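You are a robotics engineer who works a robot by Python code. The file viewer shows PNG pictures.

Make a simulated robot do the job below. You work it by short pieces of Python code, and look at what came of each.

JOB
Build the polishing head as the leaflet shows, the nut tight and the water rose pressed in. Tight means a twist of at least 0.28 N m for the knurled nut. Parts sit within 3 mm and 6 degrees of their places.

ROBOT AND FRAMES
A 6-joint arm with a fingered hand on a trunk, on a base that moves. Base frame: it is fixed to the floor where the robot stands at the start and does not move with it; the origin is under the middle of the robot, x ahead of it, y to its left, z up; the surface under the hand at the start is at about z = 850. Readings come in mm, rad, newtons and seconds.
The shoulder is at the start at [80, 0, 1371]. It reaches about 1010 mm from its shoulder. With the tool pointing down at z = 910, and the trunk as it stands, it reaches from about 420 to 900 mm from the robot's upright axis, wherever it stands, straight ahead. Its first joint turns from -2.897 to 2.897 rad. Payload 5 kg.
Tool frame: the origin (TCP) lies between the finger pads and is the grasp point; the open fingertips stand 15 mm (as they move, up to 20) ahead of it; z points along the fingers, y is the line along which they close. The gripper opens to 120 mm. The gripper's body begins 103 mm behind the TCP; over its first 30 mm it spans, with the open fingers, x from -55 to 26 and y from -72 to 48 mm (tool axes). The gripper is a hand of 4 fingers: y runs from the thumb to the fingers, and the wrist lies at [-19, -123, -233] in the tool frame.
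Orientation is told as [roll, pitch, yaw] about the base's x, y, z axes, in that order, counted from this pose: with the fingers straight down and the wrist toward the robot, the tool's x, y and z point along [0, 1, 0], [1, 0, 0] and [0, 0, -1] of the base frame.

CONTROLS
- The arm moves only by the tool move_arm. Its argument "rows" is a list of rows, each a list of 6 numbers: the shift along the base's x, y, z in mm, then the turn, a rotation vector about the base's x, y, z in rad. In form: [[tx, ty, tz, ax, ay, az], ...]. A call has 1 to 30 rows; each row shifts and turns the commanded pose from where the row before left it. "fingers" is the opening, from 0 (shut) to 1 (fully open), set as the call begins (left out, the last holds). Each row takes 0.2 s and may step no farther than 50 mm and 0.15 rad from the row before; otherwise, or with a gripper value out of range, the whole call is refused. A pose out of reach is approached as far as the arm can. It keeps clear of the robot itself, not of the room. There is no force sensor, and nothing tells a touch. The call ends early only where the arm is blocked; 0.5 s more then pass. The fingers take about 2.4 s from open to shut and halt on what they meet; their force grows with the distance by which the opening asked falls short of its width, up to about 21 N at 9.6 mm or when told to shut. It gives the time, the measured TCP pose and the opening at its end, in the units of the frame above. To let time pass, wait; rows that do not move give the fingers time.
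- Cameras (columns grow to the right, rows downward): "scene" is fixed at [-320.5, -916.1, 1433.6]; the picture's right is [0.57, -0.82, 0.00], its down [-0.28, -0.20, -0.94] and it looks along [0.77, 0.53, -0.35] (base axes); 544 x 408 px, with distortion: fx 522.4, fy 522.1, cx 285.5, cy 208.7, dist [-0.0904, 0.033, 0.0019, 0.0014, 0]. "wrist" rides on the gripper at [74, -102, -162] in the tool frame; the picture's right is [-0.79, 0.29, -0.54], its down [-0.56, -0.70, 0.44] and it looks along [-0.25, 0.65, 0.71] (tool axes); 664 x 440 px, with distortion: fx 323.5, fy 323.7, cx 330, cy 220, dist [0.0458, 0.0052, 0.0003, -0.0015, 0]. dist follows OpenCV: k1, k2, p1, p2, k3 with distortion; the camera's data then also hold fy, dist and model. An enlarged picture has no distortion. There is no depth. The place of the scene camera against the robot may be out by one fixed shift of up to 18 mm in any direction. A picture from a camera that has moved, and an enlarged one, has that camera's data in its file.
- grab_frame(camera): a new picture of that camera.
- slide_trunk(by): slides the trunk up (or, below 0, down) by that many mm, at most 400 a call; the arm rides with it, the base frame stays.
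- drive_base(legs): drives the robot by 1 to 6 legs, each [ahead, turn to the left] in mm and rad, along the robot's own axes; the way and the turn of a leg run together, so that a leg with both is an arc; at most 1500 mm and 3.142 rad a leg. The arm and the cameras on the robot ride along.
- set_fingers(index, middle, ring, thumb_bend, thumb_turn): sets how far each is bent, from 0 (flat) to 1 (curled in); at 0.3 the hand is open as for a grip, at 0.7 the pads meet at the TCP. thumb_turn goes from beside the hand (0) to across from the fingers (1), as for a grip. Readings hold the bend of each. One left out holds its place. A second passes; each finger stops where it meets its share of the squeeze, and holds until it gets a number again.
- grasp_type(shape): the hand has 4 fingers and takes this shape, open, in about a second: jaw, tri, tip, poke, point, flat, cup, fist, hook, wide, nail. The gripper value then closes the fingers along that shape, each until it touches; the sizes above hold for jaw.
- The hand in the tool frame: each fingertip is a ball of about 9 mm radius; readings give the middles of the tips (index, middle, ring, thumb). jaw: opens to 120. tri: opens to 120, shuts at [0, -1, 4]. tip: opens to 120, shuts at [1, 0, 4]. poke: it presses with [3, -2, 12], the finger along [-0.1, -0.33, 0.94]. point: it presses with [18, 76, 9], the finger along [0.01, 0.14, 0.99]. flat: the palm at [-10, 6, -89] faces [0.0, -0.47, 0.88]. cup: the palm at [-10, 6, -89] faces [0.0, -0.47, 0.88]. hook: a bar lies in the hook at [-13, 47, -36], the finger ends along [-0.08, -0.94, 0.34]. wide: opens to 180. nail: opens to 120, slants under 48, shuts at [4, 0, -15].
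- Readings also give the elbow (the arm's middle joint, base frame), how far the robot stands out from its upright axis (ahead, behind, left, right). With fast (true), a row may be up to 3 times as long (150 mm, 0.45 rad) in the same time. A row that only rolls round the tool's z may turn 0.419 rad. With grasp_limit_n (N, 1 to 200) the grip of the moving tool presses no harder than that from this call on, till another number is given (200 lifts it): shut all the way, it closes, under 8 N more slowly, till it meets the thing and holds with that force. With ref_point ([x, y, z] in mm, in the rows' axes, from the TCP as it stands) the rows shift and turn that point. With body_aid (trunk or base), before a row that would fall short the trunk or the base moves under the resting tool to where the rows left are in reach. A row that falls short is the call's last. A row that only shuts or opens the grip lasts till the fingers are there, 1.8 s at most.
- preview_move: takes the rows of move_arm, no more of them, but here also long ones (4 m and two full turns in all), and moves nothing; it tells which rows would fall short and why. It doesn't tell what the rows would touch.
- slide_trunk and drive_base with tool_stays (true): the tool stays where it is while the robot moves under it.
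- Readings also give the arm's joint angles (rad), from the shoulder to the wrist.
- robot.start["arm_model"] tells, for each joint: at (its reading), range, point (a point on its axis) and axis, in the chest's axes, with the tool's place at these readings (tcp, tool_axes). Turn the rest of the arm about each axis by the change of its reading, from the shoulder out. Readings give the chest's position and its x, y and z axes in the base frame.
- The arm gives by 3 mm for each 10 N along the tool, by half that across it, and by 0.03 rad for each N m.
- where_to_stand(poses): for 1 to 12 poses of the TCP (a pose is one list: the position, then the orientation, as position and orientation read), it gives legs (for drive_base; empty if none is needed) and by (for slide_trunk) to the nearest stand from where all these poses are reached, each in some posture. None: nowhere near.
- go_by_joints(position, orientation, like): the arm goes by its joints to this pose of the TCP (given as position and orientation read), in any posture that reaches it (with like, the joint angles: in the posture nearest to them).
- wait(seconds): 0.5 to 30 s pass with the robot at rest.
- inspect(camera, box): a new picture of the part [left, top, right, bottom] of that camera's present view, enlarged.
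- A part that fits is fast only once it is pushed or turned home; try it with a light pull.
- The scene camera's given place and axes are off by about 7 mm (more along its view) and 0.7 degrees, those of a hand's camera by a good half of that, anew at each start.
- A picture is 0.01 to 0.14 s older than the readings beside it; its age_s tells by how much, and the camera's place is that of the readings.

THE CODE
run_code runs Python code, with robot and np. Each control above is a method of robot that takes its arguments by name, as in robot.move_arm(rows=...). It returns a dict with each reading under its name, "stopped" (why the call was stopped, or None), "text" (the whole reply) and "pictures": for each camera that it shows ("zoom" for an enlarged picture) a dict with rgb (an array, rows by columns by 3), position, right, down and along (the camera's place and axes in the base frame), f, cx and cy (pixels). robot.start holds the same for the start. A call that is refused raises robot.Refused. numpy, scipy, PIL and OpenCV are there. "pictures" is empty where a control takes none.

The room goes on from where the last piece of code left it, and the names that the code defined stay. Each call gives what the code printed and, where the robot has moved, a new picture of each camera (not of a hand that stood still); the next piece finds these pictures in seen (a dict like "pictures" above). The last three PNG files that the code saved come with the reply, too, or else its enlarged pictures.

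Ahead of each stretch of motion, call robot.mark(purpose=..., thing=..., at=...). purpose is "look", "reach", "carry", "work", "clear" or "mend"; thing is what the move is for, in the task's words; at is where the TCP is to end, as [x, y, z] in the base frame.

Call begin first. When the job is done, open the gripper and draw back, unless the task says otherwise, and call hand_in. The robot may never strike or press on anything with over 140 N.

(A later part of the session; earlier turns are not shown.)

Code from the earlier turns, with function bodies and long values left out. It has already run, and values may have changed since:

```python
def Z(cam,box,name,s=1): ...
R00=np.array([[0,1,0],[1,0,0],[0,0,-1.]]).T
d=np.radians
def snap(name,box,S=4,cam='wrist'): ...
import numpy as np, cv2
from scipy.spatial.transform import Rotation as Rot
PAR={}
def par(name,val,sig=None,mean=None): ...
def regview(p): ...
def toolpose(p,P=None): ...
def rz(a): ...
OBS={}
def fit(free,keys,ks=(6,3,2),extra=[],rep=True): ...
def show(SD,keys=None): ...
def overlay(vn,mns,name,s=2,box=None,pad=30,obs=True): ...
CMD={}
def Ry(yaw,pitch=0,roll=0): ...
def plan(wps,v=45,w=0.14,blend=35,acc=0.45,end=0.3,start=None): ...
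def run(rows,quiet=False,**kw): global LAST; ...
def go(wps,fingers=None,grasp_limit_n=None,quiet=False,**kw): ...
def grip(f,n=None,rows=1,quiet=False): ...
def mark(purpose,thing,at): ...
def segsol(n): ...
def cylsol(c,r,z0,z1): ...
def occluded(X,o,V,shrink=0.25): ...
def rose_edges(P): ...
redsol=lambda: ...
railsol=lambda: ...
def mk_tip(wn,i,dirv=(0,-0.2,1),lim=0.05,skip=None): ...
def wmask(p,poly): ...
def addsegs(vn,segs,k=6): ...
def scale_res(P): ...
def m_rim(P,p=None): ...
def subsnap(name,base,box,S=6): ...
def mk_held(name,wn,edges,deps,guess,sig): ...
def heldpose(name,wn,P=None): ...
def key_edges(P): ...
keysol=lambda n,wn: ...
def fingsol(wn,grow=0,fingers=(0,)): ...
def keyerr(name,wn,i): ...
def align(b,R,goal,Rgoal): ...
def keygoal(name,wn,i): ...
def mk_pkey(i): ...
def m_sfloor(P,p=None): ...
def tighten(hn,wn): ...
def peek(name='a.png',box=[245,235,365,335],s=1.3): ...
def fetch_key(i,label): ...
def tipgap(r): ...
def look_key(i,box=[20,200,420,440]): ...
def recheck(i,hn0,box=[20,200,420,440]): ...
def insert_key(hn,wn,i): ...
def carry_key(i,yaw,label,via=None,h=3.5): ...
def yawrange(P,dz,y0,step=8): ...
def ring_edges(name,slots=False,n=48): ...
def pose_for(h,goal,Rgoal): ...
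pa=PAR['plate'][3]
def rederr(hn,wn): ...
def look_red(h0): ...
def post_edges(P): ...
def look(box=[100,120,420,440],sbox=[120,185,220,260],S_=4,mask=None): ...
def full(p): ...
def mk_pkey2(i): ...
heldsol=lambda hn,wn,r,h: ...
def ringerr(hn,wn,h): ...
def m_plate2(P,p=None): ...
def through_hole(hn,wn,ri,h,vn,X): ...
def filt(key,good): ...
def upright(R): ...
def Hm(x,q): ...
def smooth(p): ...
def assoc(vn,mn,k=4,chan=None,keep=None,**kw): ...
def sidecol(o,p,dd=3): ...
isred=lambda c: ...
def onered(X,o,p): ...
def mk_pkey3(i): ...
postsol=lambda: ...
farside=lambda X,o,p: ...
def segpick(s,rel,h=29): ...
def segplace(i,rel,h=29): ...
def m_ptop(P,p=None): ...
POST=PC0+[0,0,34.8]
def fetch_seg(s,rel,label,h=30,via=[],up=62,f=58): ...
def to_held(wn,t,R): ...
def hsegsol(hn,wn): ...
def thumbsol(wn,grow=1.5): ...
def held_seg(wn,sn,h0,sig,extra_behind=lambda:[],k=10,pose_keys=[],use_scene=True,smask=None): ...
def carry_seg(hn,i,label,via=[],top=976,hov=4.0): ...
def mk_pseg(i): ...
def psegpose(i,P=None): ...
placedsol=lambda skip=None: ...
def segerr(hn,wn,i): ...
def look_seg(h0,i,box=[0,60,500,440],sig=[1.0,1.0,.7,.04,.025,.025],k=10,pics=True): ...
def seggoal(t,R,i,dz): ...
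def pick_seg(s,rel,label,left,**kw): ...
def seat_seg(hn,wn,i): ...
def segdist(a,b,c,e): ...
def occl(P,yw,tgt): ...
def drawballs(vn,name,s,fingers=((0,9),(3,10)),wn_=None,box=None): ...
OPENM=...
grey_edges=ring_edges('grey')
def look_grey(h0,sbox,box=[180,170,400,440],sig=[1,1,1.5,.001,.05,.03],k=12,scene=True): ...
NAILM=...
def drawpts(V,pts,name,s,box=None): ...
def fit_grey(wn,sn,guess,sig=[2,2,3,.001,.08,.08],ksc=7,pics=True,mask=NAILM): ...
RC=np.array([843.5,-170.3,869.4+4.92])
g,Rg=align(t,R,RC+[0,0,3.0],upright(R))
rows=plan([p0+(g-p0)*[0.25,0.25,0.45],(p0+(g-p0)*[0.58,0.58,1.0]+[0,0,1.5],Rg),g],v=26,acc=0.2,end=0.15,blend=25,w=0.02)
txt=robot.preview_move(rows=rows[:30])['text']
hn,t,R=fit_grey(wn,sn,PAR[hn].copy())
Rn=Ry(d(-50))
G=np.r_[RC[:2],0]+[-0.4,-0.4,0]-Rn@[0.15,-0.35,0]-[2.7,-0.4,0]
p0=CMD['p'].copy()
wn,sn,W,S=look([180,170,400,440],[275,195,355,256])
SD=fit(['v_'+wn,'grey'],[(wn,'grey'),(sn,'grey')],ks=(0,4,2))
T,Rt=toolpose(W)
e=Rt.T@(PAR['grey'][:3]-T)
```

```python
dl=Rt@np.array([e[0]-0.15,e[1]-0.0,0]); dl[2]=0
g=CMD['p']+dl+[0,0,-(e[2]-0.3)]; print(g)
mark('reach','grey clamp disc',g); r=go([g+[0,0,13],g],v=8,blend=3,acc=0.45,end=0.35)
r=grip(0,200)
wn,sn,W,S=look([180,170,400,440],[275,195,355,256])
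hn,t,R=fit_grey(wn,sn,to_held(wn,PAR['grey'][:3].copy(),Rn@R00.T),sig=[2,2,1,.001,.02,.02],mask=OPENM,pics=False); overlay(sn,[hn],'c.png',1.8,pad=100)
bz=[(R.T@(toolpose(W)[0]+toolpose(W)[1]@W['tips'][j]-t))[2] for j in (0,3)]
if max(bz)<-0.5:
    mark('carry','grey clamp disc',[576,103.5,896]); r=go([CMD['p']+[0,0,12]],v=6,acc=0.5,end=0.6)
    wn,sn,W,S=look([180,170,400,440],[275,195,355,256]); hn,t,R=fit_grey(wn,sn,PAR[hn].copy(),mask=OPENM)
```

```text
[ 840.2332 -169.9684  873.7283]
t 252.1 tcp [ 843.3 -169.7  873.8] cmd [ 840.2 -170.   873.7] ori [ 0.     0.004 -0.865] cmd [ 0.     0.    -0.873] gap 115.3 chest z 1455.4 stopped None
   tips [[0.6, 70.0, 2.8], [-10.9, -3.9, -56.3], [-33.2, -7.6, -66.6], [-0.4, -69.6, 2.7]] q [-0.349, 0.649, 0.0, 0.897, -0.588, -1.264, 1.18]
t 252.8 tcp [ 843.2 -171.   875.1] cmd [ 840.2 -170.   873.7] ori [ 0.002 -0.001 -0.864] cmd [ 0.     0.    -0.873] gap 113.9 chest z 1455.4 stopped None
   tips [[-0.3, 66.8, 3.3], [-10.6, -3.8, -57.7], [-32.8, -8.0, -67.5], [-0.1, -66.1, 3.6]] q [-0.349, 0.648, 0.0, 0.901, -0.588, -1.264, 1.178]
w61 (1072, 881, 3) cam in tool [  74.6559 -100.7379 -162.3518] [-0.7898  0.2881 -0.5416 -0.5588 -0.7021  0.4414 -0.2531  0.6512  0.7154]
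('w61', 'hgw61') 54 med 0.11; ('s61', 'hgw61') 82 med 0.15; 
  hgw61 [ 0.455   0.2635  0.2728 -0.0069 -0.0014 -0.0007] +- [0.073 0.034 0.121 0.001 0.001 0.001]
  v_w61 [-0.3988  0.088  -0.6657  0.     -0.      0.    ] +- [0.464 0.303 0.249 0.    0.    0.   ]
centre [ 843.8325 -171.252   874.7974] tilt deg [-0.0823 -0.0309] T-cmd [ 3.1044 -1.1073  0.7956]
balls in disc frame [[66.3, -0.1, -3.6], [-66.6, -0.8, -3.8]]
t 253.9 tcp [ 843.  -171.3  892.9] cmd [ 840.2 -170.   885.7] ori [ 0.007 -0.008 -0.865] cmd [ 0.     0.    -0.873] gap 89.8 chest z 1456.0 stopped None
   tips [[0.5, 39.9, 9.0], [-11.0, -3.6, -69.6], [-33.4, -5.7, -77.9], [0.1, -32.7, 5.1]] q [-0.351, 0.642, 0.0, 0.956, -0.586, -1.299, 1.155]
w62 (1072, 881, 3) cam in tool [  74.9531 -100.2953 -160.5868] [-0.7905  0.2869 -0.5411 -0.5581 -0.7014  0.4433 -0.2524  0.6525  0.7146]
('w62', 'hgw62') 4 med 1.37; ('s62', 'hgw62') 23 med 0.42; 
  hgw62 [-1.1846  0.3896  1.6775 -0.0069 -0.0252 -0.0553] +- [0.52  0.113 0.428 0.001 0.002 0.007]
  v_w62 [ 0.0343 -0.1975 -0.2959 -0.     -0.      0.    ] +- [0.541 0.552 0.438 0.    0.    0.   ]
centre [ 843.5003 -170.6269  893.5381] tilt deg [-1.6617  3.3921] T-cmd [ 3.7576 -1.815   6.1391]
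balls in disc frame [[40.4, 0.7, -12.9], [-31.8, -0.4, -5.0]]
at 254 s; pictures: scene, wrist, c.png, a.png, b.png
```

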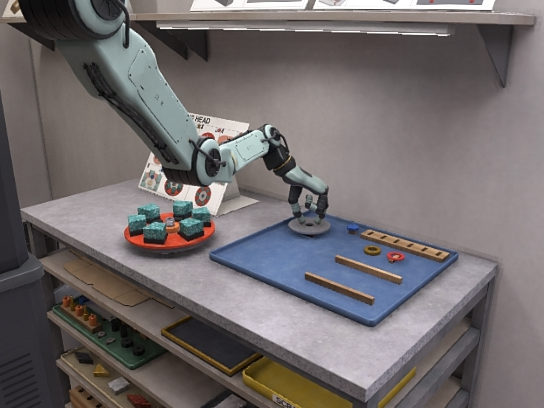

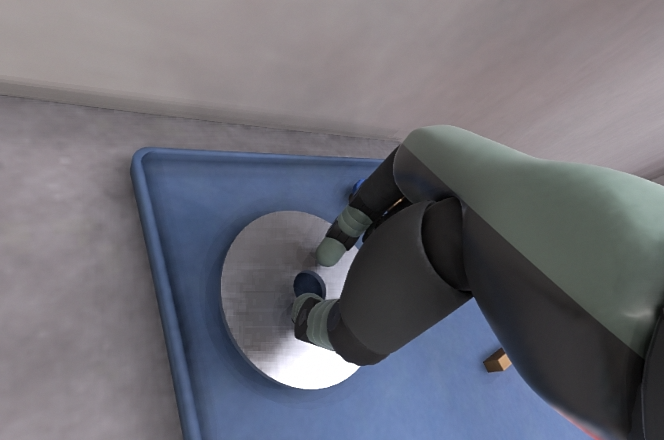

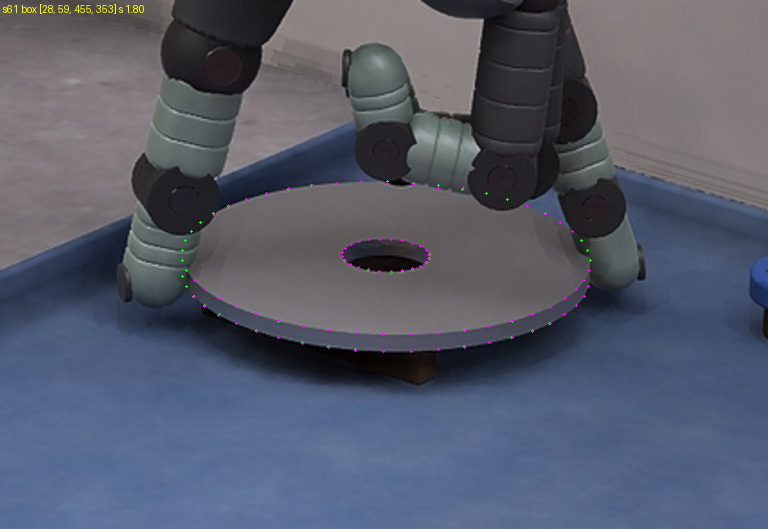

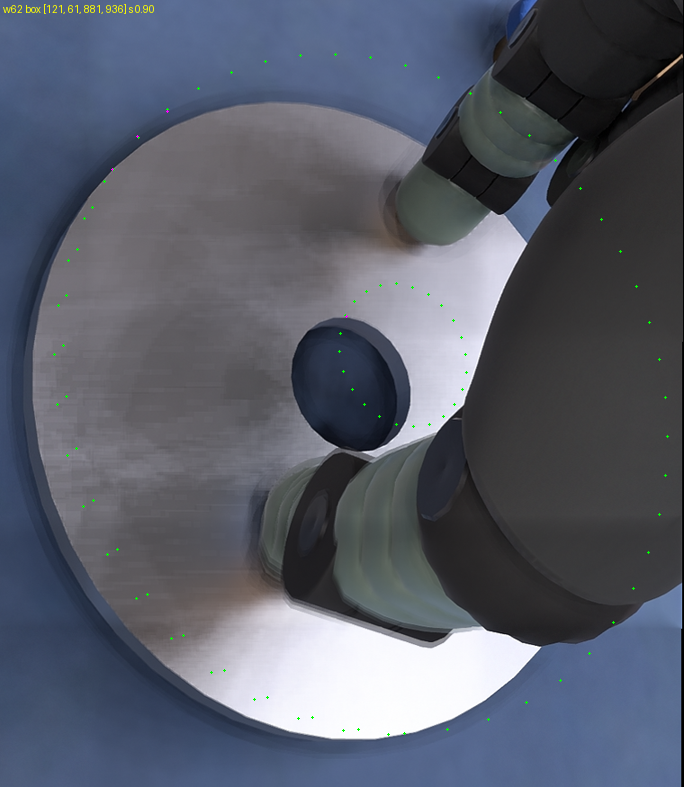

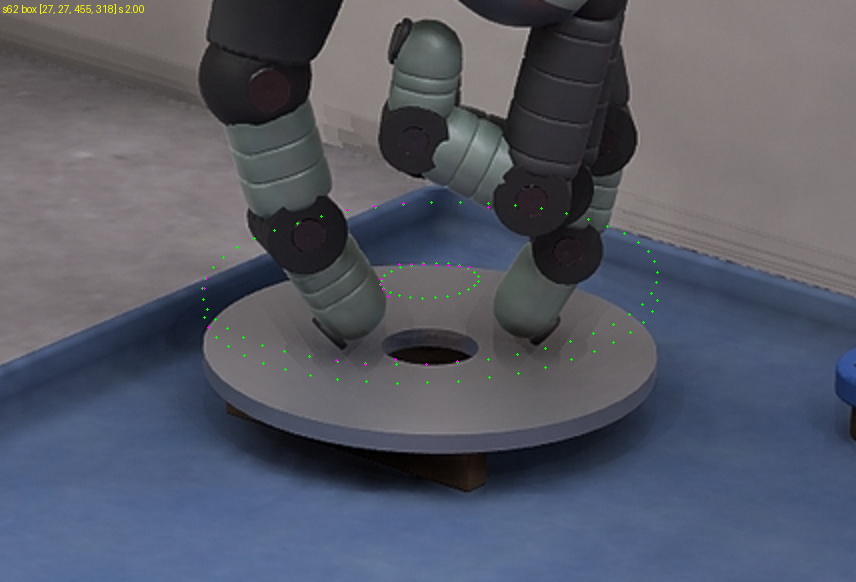

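```python
for k_ in [k for k in OBS if k[1]=='grey']: OBS.pop(k_)
assoc(sn,'grey',k=4,sig=0.6,solids=lambda:fingsol(wn,3,(0,3))); SD=fit(['grey'],[(sn,'grey')],ks=(0,3,2)); show(SD)
C=PAR['grey'][:3].copy(); NY=pa+np.pi/6-np.pi/3; print(np.degrees(NY)); Rn=Ry(NY-0.008)
G=np.r_[(C-Ry(NY)@[3.6,35.4,0])[:2]-[2.7,-0.5],882.]; p0=CMD['p'].copy()
rows=plan([p0+[0,0,16],(G+[0,0,14],Rn),G],v=14,w=0.14,blend=6,acc=0.7,end=0.4)
txt=robot.preview_move(rows=rows[:30])['text']; print(len(rows),txt); assert txt.startswith('every')
mark('mend','grey clamp disc',G+[0,0,-17]); r=run(rows,fingers=48/120)
wn,sn,W,S=look([200,150,400,400],[270,195,350,256]); W['masks']=[wmask(W,NAILM)]
for k_ in [k for k in OBS if k[1]=='grey']: OBS.pop(k_)
assoc(wn,'grey',k=10,sil=True,sig=0.8); assoc(sn,'grey',k=4,sig=0.6,solids=lambda:fingsol(wn,4,(0,1,2,3)))
SD=fit(['v_'+wn,'grey'],[(wn,'grey'),(sn,'grey')],ks=(0,4,2)); show(SD)
T,Rt=toolpose(W); e=Rt.T@(PAR['grey'][:3]-T); print('T',T,'T-cmd',T-CMD['p'],'disc in tool',e)
overlay(wn,['grey'],'a.png',0.9,pad=100); overlay(sn,['grey'],'b.png',2,pad=100); drawballs(wn,'c.png',1.5,fingers=((0,8.7),(3,10)),box=[300,150,800,850])
```

```text
('s62', 'grey') 81 med 0.11; 
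  grey [ 843.7472 -170.9491  875.0784   -0.    ] +- [1.036 0.662 0.511 0.001]
-4.994557086764449
9 every row is in reach
fingertips at the last pose, as now bent (base frame): [[828.0, -171.0, 880.0], [804.0, -182.0, 951.0], [800.0, -204.0, 960.0], [790.0, -168.0, 886.0]]
t 258.5 tcp [ 808.5 -170.3  881.7] cmd [ 805.5 -171.   882. ] ori [-0.006 -0.001 -0.088] cmd [ 0.     0.    -0.095] gap 48.7 chest z 1455.2 stopped None
   tips [[2.0, 34.2, -13.6], [-11.6, -3.8, -54.5], [-33.0, -8.6, -65.7], [2.1, -33.9, -16.0]] q [-0.215, 0.408, 0.0, 1.326, -0.117, -1.1, 0.183]
w63 (997, 800, 3) cam in tool [  73.5532 -100.6782 -162.345 ] [-0.7895  0.2891 -0.5414 -0.5598 -0.7008  0.4422 -0.2516  0.6522  0.7151]
('w63', 'grey') 53 med 0.10; ('s63', 'grey') 72 med 0.15; 
  v_w63 [-0.1694 -0.4648 -0.7724 -0.      0.0001 -0.    ] +- [0.446 0.286 0.241 0.    0.    0.   ]
  grey [ 844.2967 -170.6237  874.8543   -0.    ] +- [0.454 0.281 0.221 0.001]
T [ 808.9443 -170.9381  881.0324] T-cmd [ 3.4761  0.0154 -0.9676] disc in tool [ 3.4482 35.1851  6.1787]
at 259 s; pictures: scene, wrist, a.png, b.png, c.png
```

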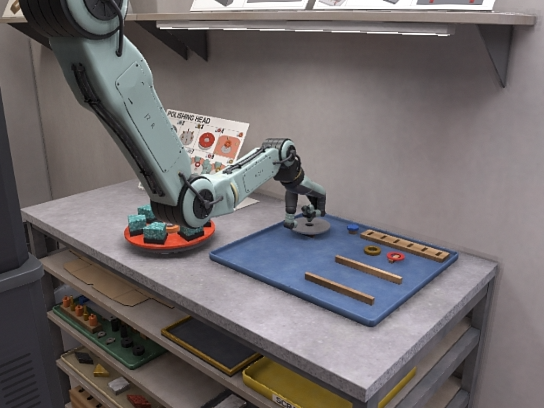

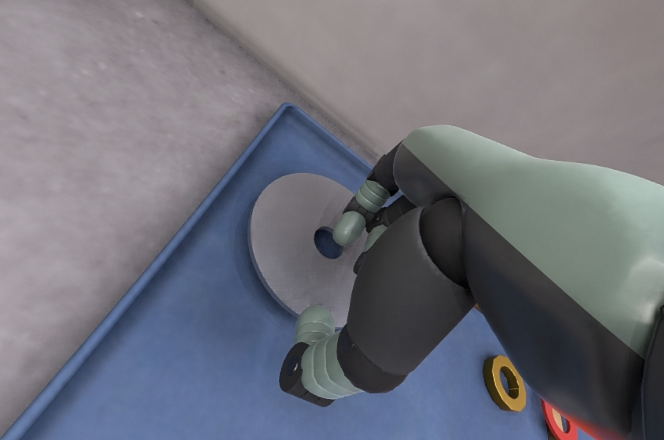

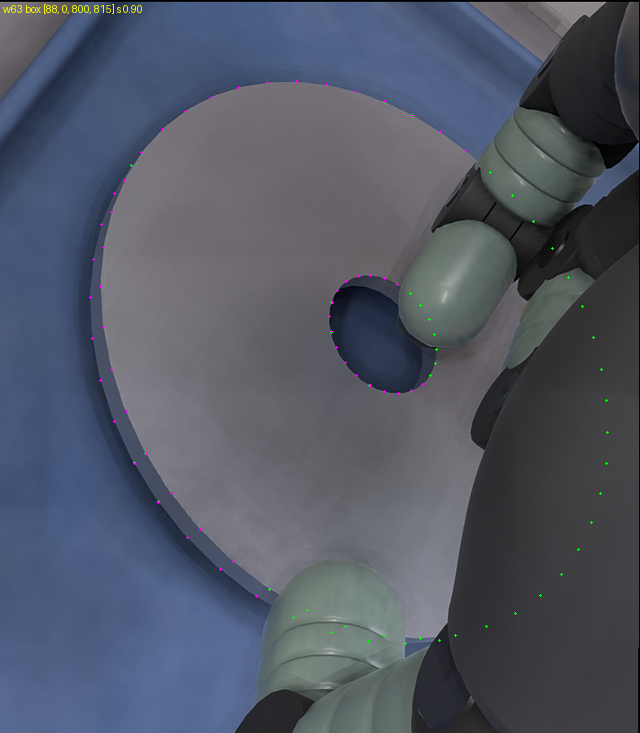

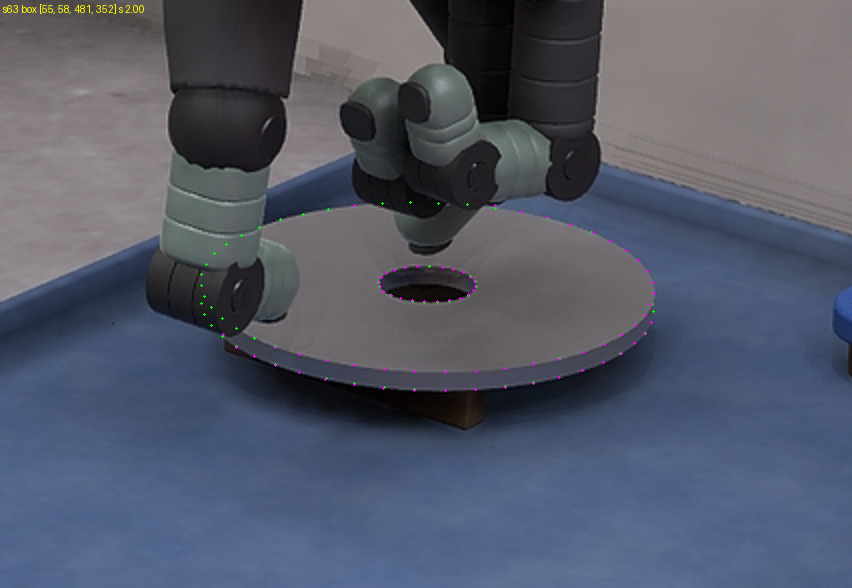

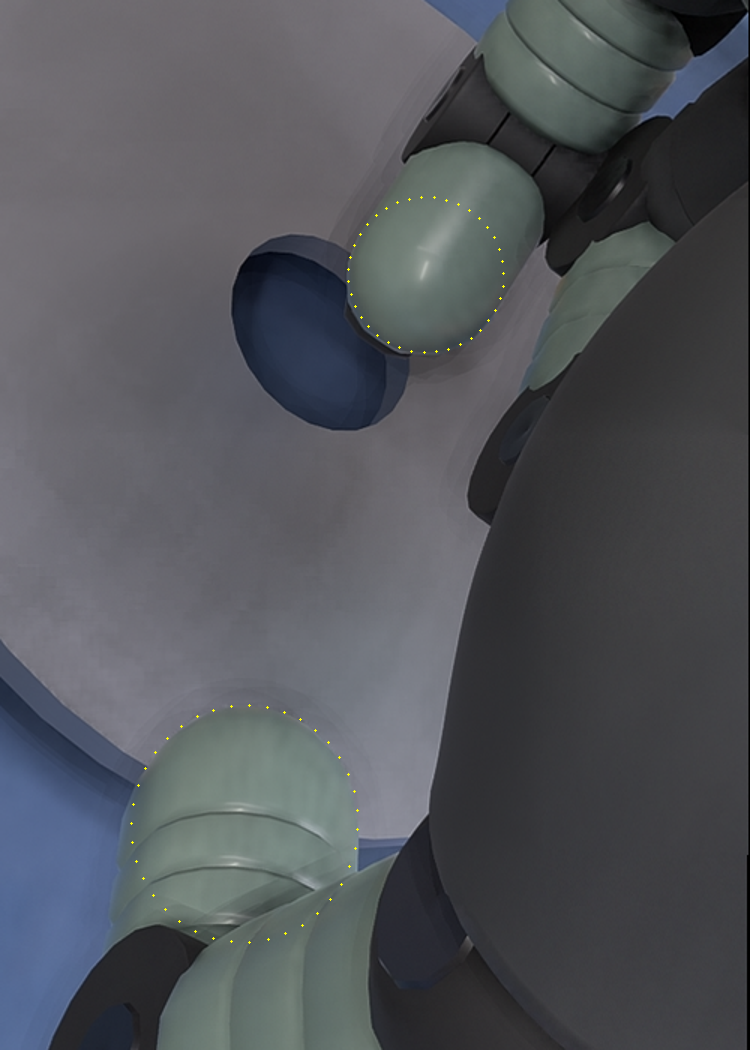

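```python
dl=Rt@np.array([e[0]-3.6,e[1]-35.4,0]); dl[2]=0
g=CMD['p']+dl+[0,0,-(e[2]+10.8)-0.2]; print(g)
mark('mend','grey clamp disc',g); r=go([g+[0,0,11],g],v=7,blend=3,acc=0.45,end=0.35)
r=grip(0,200)
wn,sn,W,S=look([200,140,400,400],[270,195,350,256])
hn,t,R=fit_grey(wn,sn,to_held(wn,PAR['grey'][:3].copy(),Rn@R00.T),sig=[2,2,1,.001,.02,.02],pics=False); overlay(sn,[hn],'c.png',1.8,pad=100)
bz=[(R.T@(toolpose(W)[0]+toolpose(W)[1]@W['tips'][j]-t))[2] for j in (0,3)]
if 3<bz[0]<6.2:
    mark('carry','grey clamp disc',[540,106,907]); r=go([CMD['p']+[0,0,9]],v=3,acc=0.4,end=0.6)
    wn,sn,W,S=look([200,140,400,400],[270,195,350,256]); h0=PAR[hn].copy()+[0,0,-2,0,0,0.04]; hn,t,R=fit_grey(wn,sn,h0)
```

```text
[ 805.2408 -171.0858  864.8213]
t 259.8 tcp [ 807.4 -169.9  865.3] cmd [ 805.2 -171.1  864.8] ori [-0.006 -0.003 -0.089] cmd [ 0.     0.    -0.095] gap 48.7 chest z 1455.2 stopped None
   tips [[2.0, 34.2, -13.6], [-11.6, -3.8, -54.5], [-33.0, -8.6, -65.7], [2.1, -33.9, -16.0]] q [-0.215, 0.403, 0.0, 1.288, -0.12, -1.054, 0.192]
t 261.1 tcp [ 808.3 -170.   865.8] cmd [ 805.2 -171.1  864.8] ori [-0.006 -0.003 -0.088] cmd [ 0.     0.    -0.095] gap 39.0 chest z 1455.3 stopped None
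   tips [[2.7, 28.8, -15.1], [-10.8, -4.3, -62.4], [-33.3, -8.4, -70.7], [3.0, -29.2, -15.6]] q [-0.215, 0.403, 0.0, 1.288, -0.119, -1.054, 0.188]
w64 (1037, 799, 3) cam in tool [  71.7121 -101.8997 -162.0396] [-0.7895  0.2896 -0.5412 -0.5602 -0.7004  0.4423 -0.251   0.6523  0.7152]
('w64', 'hgw64') 38 med 0.06; ('s64', 'hgw64') 46 med 0.11; 
  hgw64 [35.0335  1.6355  9.3588 -0.0078  0.0069  0.0014] +- [0.169 0.041 0.203 0.001 0.002 0.001]
  v_w64 [-0.5445  0.4244 -0.3834  0.     -0.      0.    ] +- [0.479 0.324 0.272 0.    0.    0.   ]
centre [ 842.7233 -171.944   874.797 ] tilt deg [-0.0708 -0.1324] T-cmd [2.4594 0.5243 0.5376]
balls in disc frame [[-6.3, 1.1, 5.7], [-64.3, 0.9, 6.1]]
t 262.6 tcp [ 808.1 -170.7  872.4] cmd [ 805.2 -171.1  873.8] ori [-0.007  0.004 -0.089] cmd [ 0.     0.    -0.095] gap 37.0 chest z 1455.5 stopped None
   tips [[3.2, 29.1, -13.9], [-11.0, -2.7, -69.6], [-33.0, -5.0, -78.6], [2.7, -28.4, -15.3]] q [-0.213, 0.408, 0.0, 1.304, -0.117, -1.079, 0.187]
w65 (1037, 799, 3) cam in tool [  72.0068 -101.3461 -162.0039] [-0.7904  0.2877 -0.5408 -0.5587 -0.7007  0.4438 -0.2513  0.6529  0.7145]
('w65', 'hgw65') 38 med 0.11; ('s65', 'hgw65') 47 med 0.10; 
  hgw65 [35.8045  1.2233  5.4591 -0.0078 -0.0014  0.0642] +- [0.18  0.043 0.215 0.001 0.002 0.001]
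  v_w65 [-0.051  -0.0499  0.1053  0.     -0.0001 -0.    ] +- [0.481 0.329 0.271 0.    0.    0.   ]
centre [ 844.1282 -173.5884  877.8091] tilt deg [ 3.8656 -0.0088] T-cmd [ 3.0989 -0.5316 -1.3569]
balls in disc frame [[-7.2, 1.9, 8.0], [-64.7, 1.0, 5.7]]
at 263 s; pictures: scene, wrist, c.png, a.png, b.png
```

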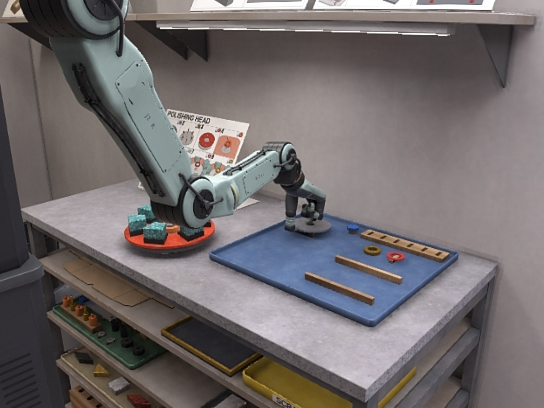

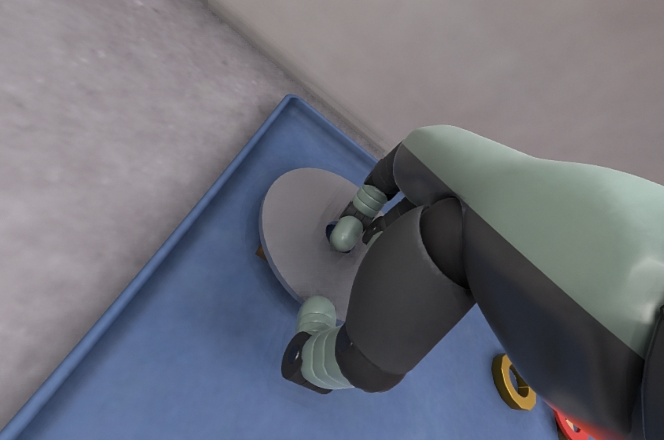

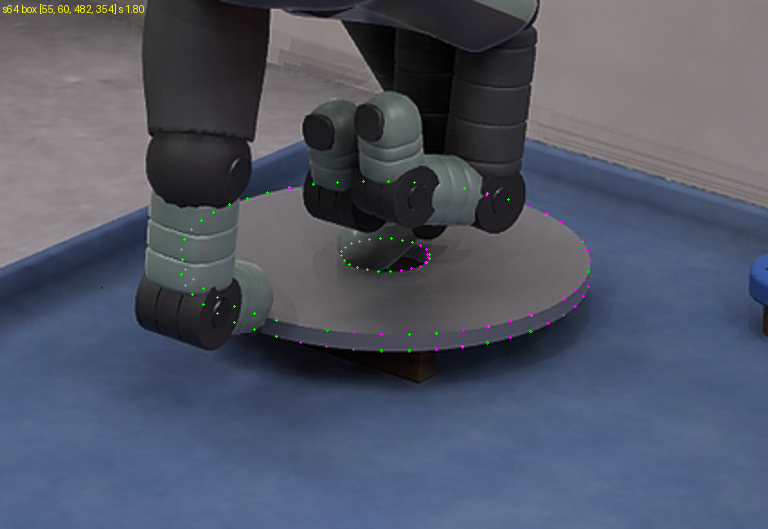

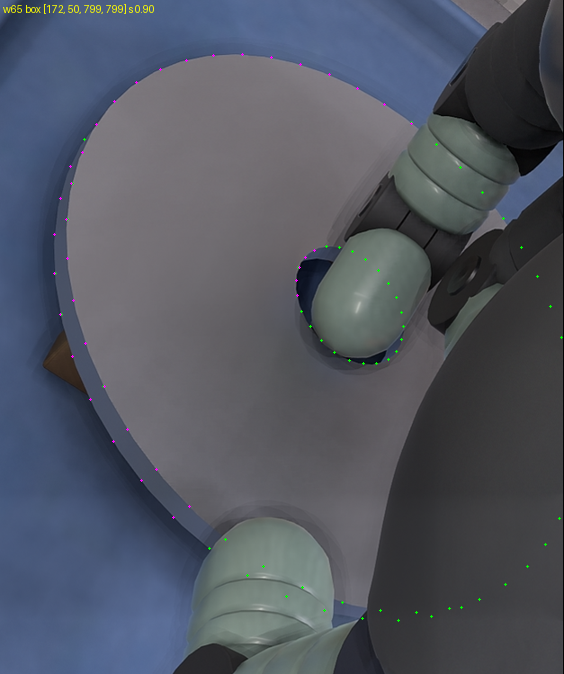

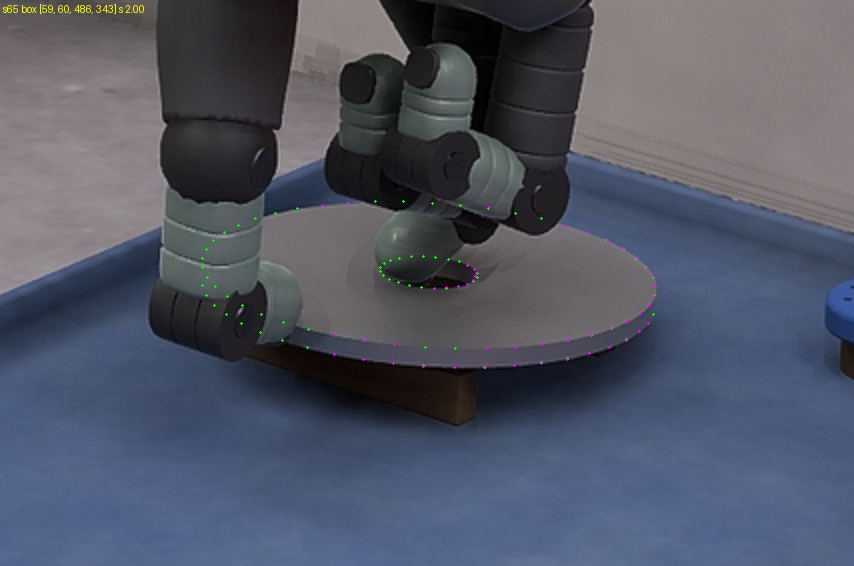

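```python
p0=CMD['p'].copy(); mark('mend','grey clamp disc',np.r_[p0[:2],861.4])
r=go([np.r_[p0[:2],868.0]],v=4)
r=go([np.r_[p0[:2],867.5],np.r_[p0[:2]+[0,-1.2],861.4]],fingers=47/120,v=1.8,blend=0.2,acc=0.3,end=0.6)
r=grip(0,200)
wn,sn,W,S=look([200,140,400,400],[270,195,350,256])
hn,t,R=fit_grey(wn,sn,to_held(wn,np.array([843.3,-172.8,874.8]),Rn@R00.T),sig=[2,2,1.5,.001,.02,.02],pics=False); overlay(sn,[hn],'c.png',1.8,pad=100)
bz=[(R.T@(toolpose(W)[0]+toolpose(W)[1]@W['tips'][j]-t))[2] for j in (0,3)]
if 0<bz[0]<4.5:
    mark('carry','grey clamp disc',[540,106,907]); r=go([CMD['p']+[0,0,10]],v=3,acc=0.4,end=0.6)
    wn,sn,W,S=look([200,140,400,400],[270,195,350,256]); h0=PAR[hn].copy()+[0,0,-2,0,0,0.03]; hn,t,R=fit_grey(wn,sn,h0)
```

```text
t 263.9 tcp [ 808.8 -172.6  868.4] cmd [ 805.2 -171.1  868. ] ori [-0.005 -0.004 -0.088] cmd [ 0.     0.    -0.095] gap 36.4 chest z 1455.5 stopped None
   tips [[3.7, 28.2, -14.0], [-11.6, -3.1, -70.6], [-33.0, -5.0, -78.6], [2.9, -29.4, -16.4]] q [-0.213, 0.403, 0.0, 1.295, -0.119, -1.058, 0.188]
t 266.3 tcp [ 808.2 -172.7  862.2] cmd [ 805.2 -172.3  861.4] ori [-0.003 -0.004 -0.088] cmd [ 0.     0.    -0.095] gap 47.5 chest z 1455.8 stopped None
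   tips [[2.9, 31.9, -14.7], [-11.1, -4.8, -56.4], [-32.7, -8.7, -65.3], [3.1, -34.3, -16.5]] q [-0.211, 0.403, 0.0, 1.278, -0.119, -1.04, 0.188]
t 267.2 tcp [ 808.4 -172.7  862.5] cmd [ 805.2 -172.3  861.4] ori [-0.003 -0.006 -0.088] cmd [ 0.     0.    -0.095] gap 41.0 chest z 1455.8 stopped None
   tips [[2.7, 29.2, -15.1], [-11.3, -4.2, -57.8], [-33.2, -7.5, -67.8], [2.8, -30.3, -16.4]] q [-0.211, 0.403, 0.0, 1.278, -0.119, -1.04, 0.188]
w66 (1037, 799, 3) cam in tool [  75.607  -102.6239 -161.2462] [-0.788   0.2889 -0.5437 -0.5609 -0.701   0.4404 -0.2539  0.652   0.7144]
('w66', 'hgw66') 37 med 0.09; ('s66', 'hgw66') 45 med 0.17; 
  hgw66 [34.7875  2.4982 12.1365 -0.0068  0.0059  0.0045] +- [0.177 0.041 0.214 0.001 0.002 0.001]
  v_w66 [ 0.3161 -0.5025  0.3307  0.     -0.0001 -0.    ] +- [0.48  0.327 0.279 0.    0.    0.   ]
centre [ 843.2149 -173.0428  874.7965] tilt deg [-0.063  -0.0664] T-cmd [ 3.1632 -0.2387  1.0822]
balls in disc frame [[-5.6, 0.2, 2.9], [-65.1, -0.1, 4.0]]
t 268.7 tcp [ 807.1 -171.8  869.3] cmd [ 805.2 -172.3  871.4] ori [-0.005  0.002 -0.089] cmd [ 0.     0.    -0.095] gap 38.6 chest z 1454.2 stopped None
   tips [[2.8, 29.3, -13.3], [-11.2, -3.8, -62.4], [-32.6, -6.9, -72.5], [2.8, -30.2, -15.8]] q [-0.211, 0.405, 0.0, 1.299, -0.117, -1.07, 0.185]
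w67 (1037, 799, 3) cam in tool [  73.3316 -101.0134 -162.667 ] [-0.789   0.2891 -0.5422 -0.5603 -0.7007  0.4418 -0.2522  0.6523  0.7148]
('w67', 'hgw67') 36 med 0.13; ('s67', 'hgw67') 44 med 0.14; 
  hgw67 [35.2527  1.2186  6.9189 -0.0068  0.0063  0.0434] +- [0.188 0.043 0.233 0.001 0.002 0.001]
  v_w67 [ 0.2461 -0.6099  0.0843  0.     -0.0001 -0.    ] +- [0.48  0.333 0.289 0.    0.    0.   ]
centre [ 843.0307 -174.6366  876.5254] tilt deg [ 2.5963 -0.3247] T-cmd [ 2.5501 -0.4656 -1.7092]
balls in disc frame [[-6.2, 1.6, 6.1], [-65.8, 1.2, 6.0]]
at 269 s; pictures: scene, wrist, c.png, a.png, b.png
```

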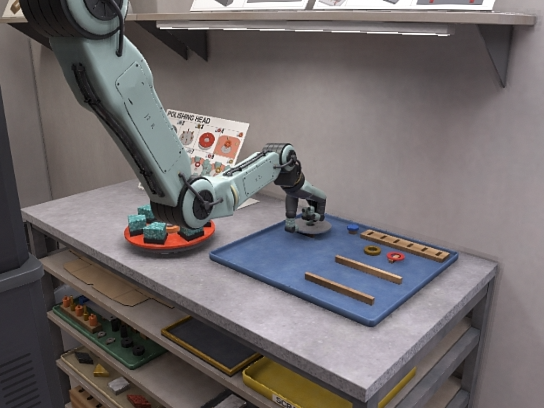

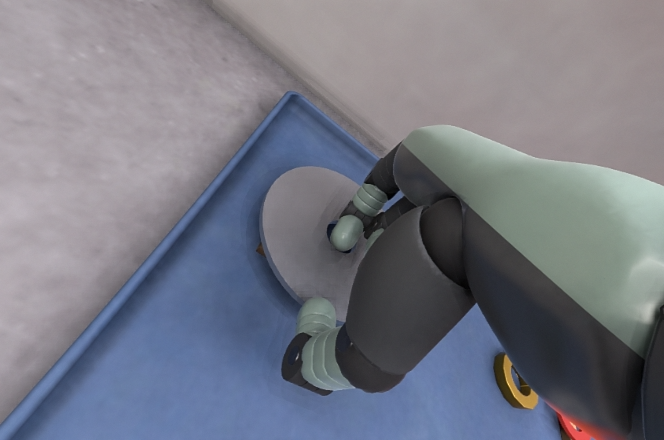

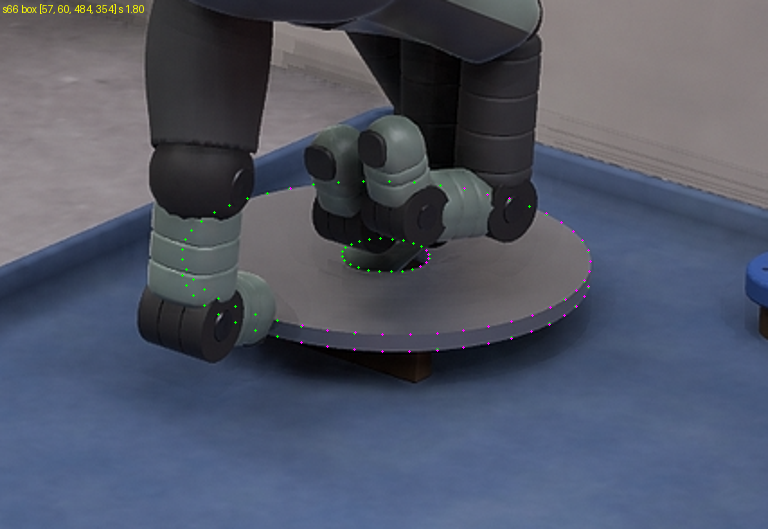

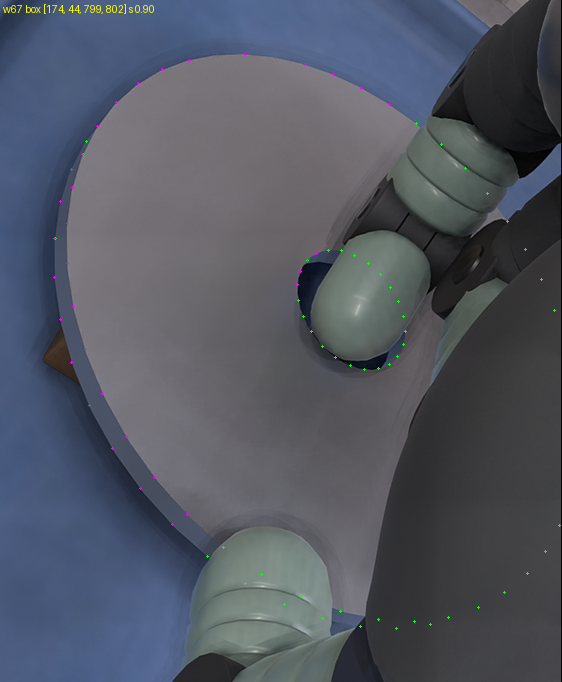

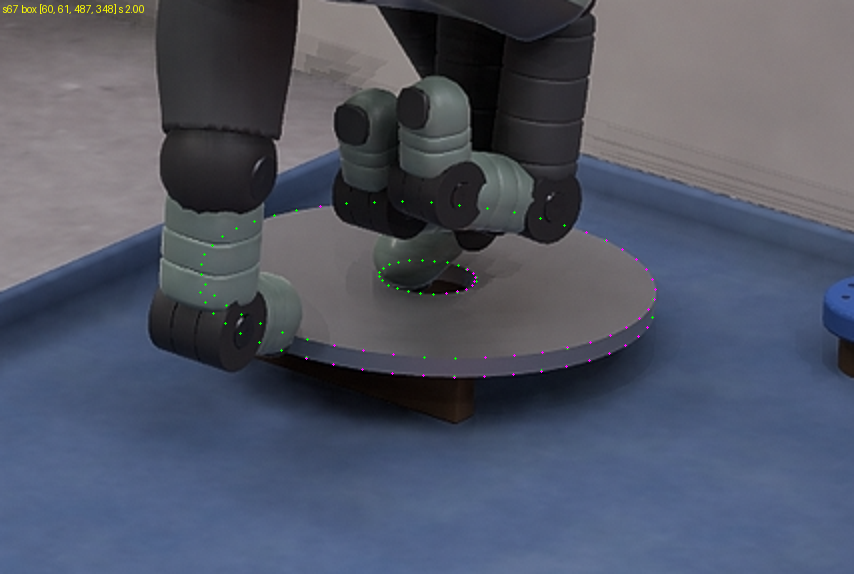

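```python
r=run([[0]*6]*3,fingers=0,grasp_limit_n=200); print(r['bend'])
wn,sn,W,S=look([200,140,400,400],[270,195,350,256]); hn,t,R=fit_grey(wn,sn,PAR[hn].copy(),pics=False)
r=go([CMD['p']+[0,0,4]],v=2,acc=0.5,end=0.6); print(r['bend'])
wn,sn,W,S=look([200,140,400,400],[270,195,350,256]); hn,t,R=fit_grey(wn,sn,PAR[hn].copy()); print('over far rail',t[2]-874.8-36*np.hypot(*R[:2,2]))
```

```text
t 269.6 tcp [ 808.9 -171.6  869.8] cmd [ 805.2 -172.3  871.4] ori [-0.005  0.    -0.089] cmd [ 0.     0.    -0.095] gap 37.0 chest z 1454.2 stopped None
   tips [[2.8, 29.3, -13.3], [-10.6, -2.3, -66.8], [-32.2, -5.8, -75.2], [3.0, -29.3, -16.1]] q [-0.211, 0.405, 0.0, 1.3, -0.117, -1.07, 0.187]
[0.68, 0.99, 1.0, 0.48, 1.0]
w68 (1037, 799, 3) cam in tool [  73.0804 -102.373  -162.7674] [-0.7892  0.289  -0.5418 -0.5598 -0.7012  0.4415 -0.2523  0.6518  0.7152]
('w68', 'hgw68') 38 med 0.13; ('s68', 'hgw68') 47 med 0.14; 
  hgw68 [35.0557  1.5162  6.2374 -0.0068  0.0058  0.0427] +- [0.178 0.042 0.214 0.001 0.002 0.001]
  v_w68 [-0.0035 -0.3565 -0.1277  0.     -0.0001 -0.    ] +- [0.48  0.329 0.275 0.    0.    0.   ]
centre [ 843.6487 -173.9559  876.1987] tilt deg [ 2.4695 -0.3036] T-cmd [ 3.3497 -0.0773 -1.4054]
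balls in disc frame [[-6.1, 1.3, 6.8], [-64.7, 1.1, 7.1]]
t 270.5 tcp [ 807.2 -171.9  873. ] cmd [ 805.2 -172.3  875.4] ori [-0.005  0.004 -0.089] cmd [ 0.     0.    -0.095] gap 36.7 chest z 1454.2 stopped None
   tips [[3.6, 28.9, -14.4], [-10.9, -3.1, -67.2], [-33.4, -5.0, -77.0], [3.0, -29.3, -16.1]] q [-0.211, 0.407, 0.0, 1.311, -0.115, -1.084, 0.183]
[0.68, 1.0, 1.0, 0.48, 1.0]
w69 (1037, 799, 3) cam in tool [  71.6018 -101.5867 -162.855 ] [-0.7899  0.2868 -0.542  -0.5589 -0.7004  0.4439 -0.2523  0.6536  0.7136]
('w69', 'hgw69') 39 med 0.06; ('s69', 'hgw69') 50 med 0.14; 
  hgw69 [35.2529  2.1757  5.9375 -0.0068  0.0117  0.0516] +- [0.172 0.042 0.207 0.001 0.002 0.001]
  v_w69 [ 0.0154 -0.0724  0.1548 -0.     -0.     -0.    ] +- [0.48  0.327 0.269 0.    0.    0.   ]
centre [ 842.7497 -174.1354  879.4922] tilt deg [ 3.0146 -0.7391] T-cmd [ 2.1895 -0.8601 -1.7655]
balls in disc frame [[-6.8, 1.5, 8.1], [-65.0, 0.5, 6.8]]
over far rail 2.741963802747317
at 271 s; pictures: scene, wrist, a.png, b.png
```

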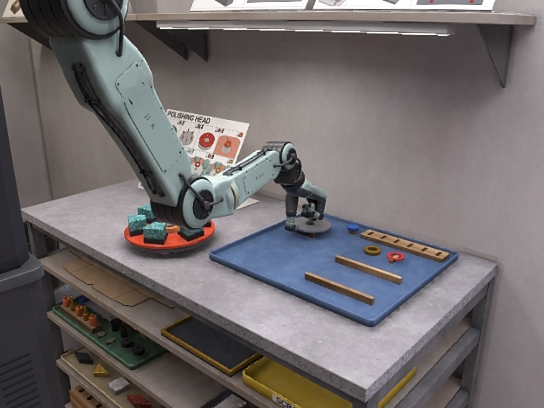

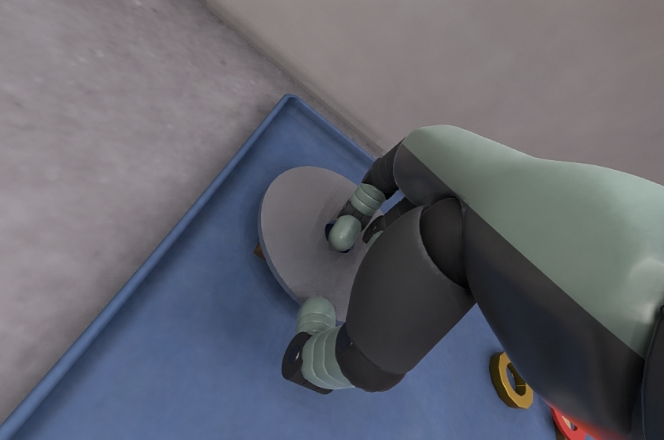

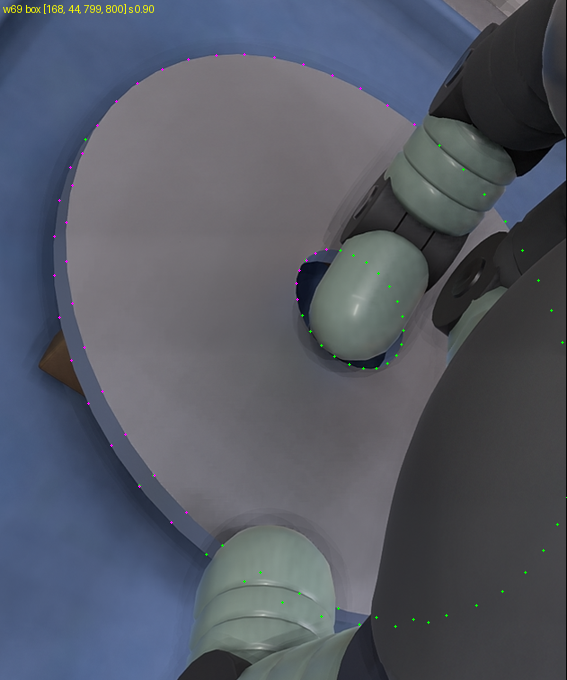

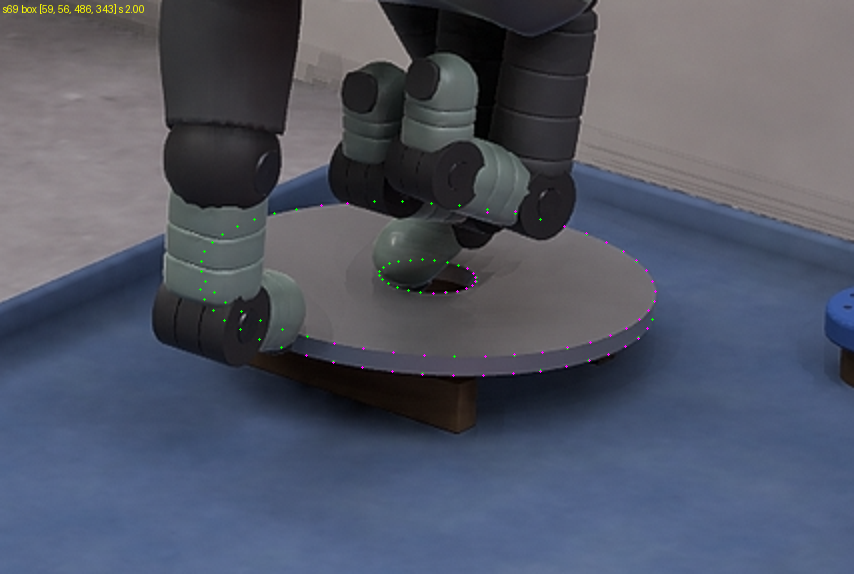

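```python
print(PAR['p_leaf'], POST)
goal=np.r_[POST[:2],POST[2]+4.92+3.8]; Rl=upright(R); Rl=rz(NY-np.arctan2((Rl@rz(-PAR[hn][3]))[1,0],(Rl@rz(-PAR[hn][3]))[0,0]))@Rl
g,Rg=align(t,R,goal,Rl); p0=CMD['p'].copy(); R0=CMD['R'].copy(); w=Rot.from_matrix(Rg@R0.T).as_rotvec(); print(g,w)
ss=lambda x:np.clip(x,0,1)**2*(3-2*np.clip(x,0,1)); N=25; k=np.arange(N+1.)
P=p0+np.c_[ss(k/19)[:,None]*(g-p0)[:2], ss(k/10)*(g[2]+18-p0[2])-18*ss((k-18)/7)]
rows=np.c_[np.diff(P,axis=0),np.diff(ss((k-4)/15))[:,None]*w].tolist()
txt=robot.preview_move(rows=rows)['text']; print(txt); assert txt.startswith('every')
mark('carry','grey clamp disc',g); r=run(rows)
wn,sn,W,S=look([120,80,420,440]); W['masks']=[wmask(W,NAILM)]
h0=PAR[hn].copy(); hn='hg'+wn; mk_held(hn,wn,grey_edges,['grey_d'],h0,[1,1,1,.001,.05,.02])
overlay(wn,[hn,'red2','ptop']+['ps%d'%j for j in range(6)],'a.png',0.8); overlay(sn,[hn,'ptop'],'b.png',2.2,pad=100)
```

```text
[780.1954 128.2375 850.5739] [575.982  103.5048 914.3053]
[538.7354 105.1708 916.9427] [-0.0128 -0.0526  0.0032]
every row is in reach
fingertips at the last pose, as now bent (base frame): [[570.0, 106.0, 933.0], [534.0, 95.0, 985.0], [529.0, 73.0, 994.0], [512.0, 110.0, 932.0]]
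t 275.8 tcp [540.3 105.3 917.6] cmd [538.7 105.2 916.9] ori [-0.012 -0.05  -0.084] cmd [-0.008 -0.054 -0.092] gap 0.0 chest z 1455.7 stopped None
   tips [[7.6, 4.2, -14.3], [-10.9, -3.1, -67.2], [-33.5, -5.9, -76.9], [1.7, -7.9, -16.9]] q [-1.026, 0.105, 0.0, 1.847, -0.567, -1.529, 0.871]
w70 (1431, 1196, 3) cam in tool [  73.7913 -101.1593 -161.0531] [-0.7875  0.2887 -0.5445 -0.5621 -0.6988  0.4424 -0.2528  0.6544  0.7126]
at 277 s; pictures: scene, wrist, a.png, b.png
```

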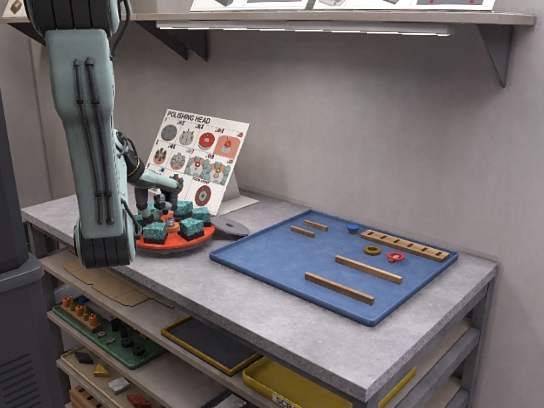

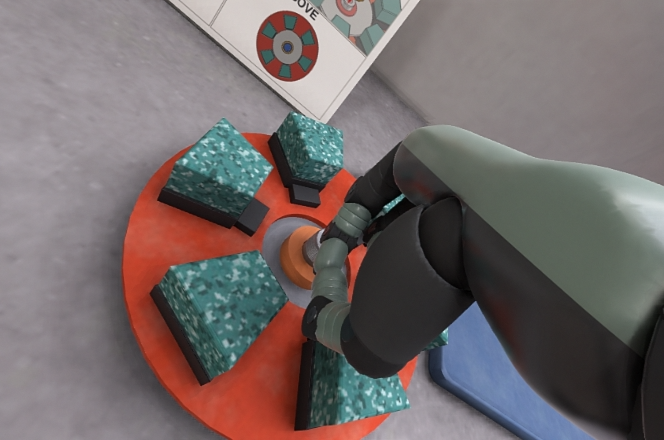

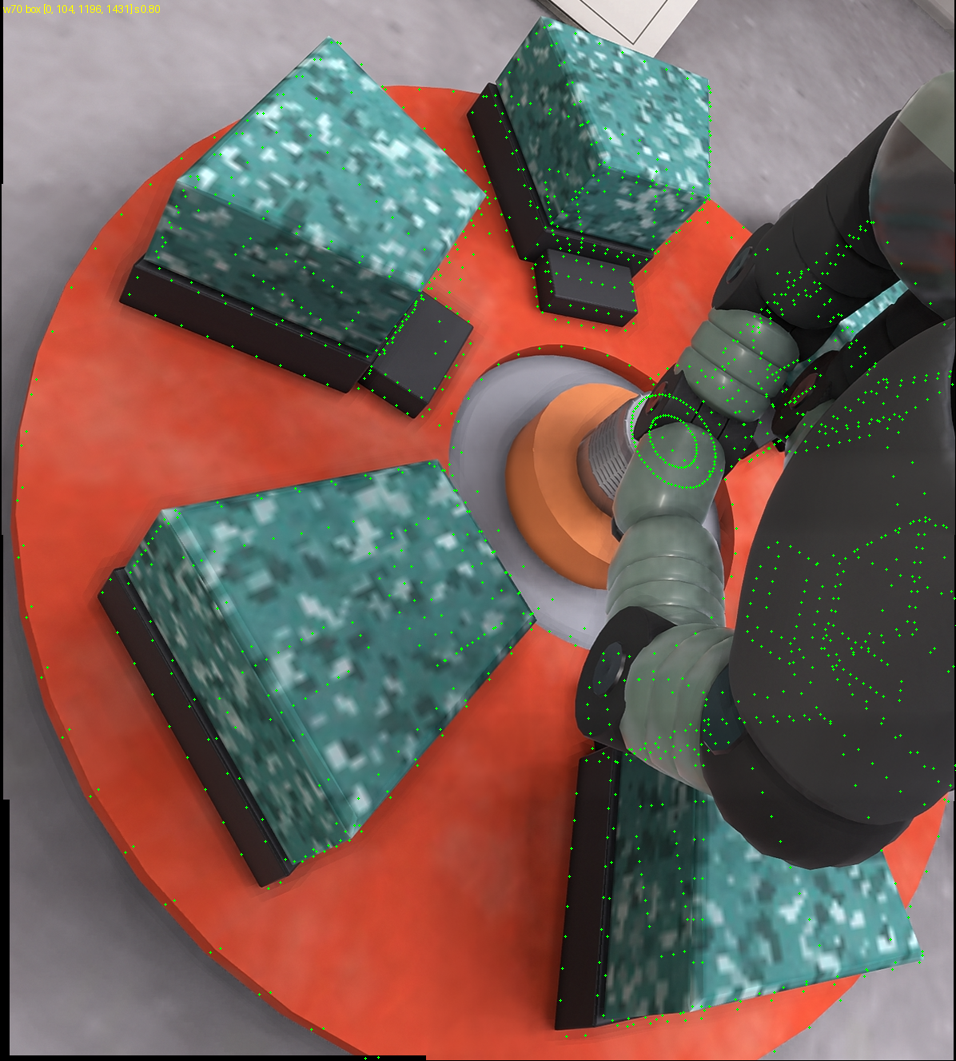

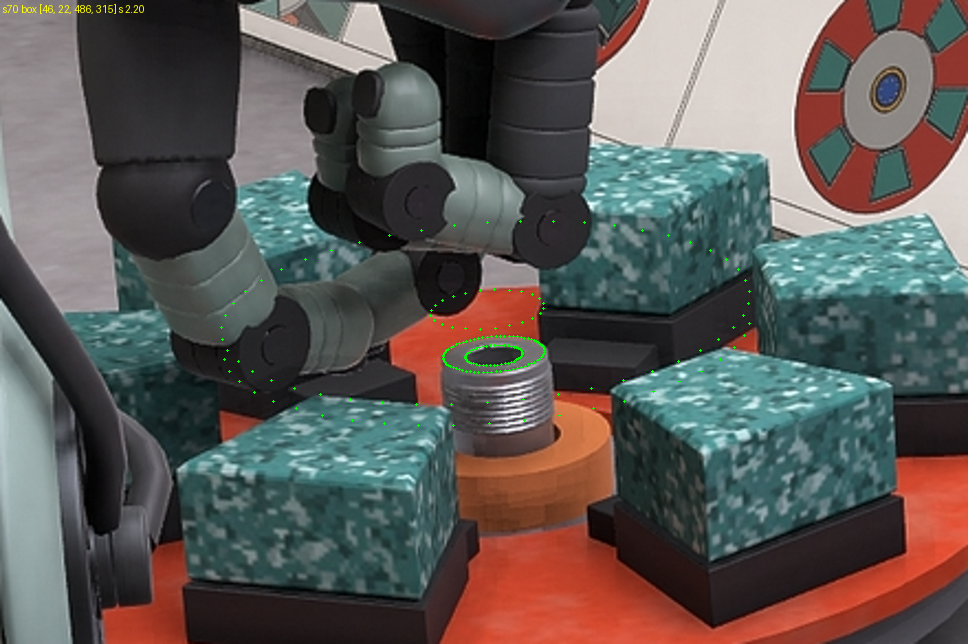

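```python
S1=snap('s71',[185,195,265,255],6,'scene'); regview(S1)
overlay('s71',['ps5','ps4','red2'],'a.png',2.2,box=[0,0,544,410])
Z('scene',[200,208,256,250],'b.png',2)
overlay(sn,['ps%d'%j for j in range(6)],'c.png',2.2,box=[0,0,544,410])
```

```text
at 279 s; pictures: a.png, b.png, c.png
```

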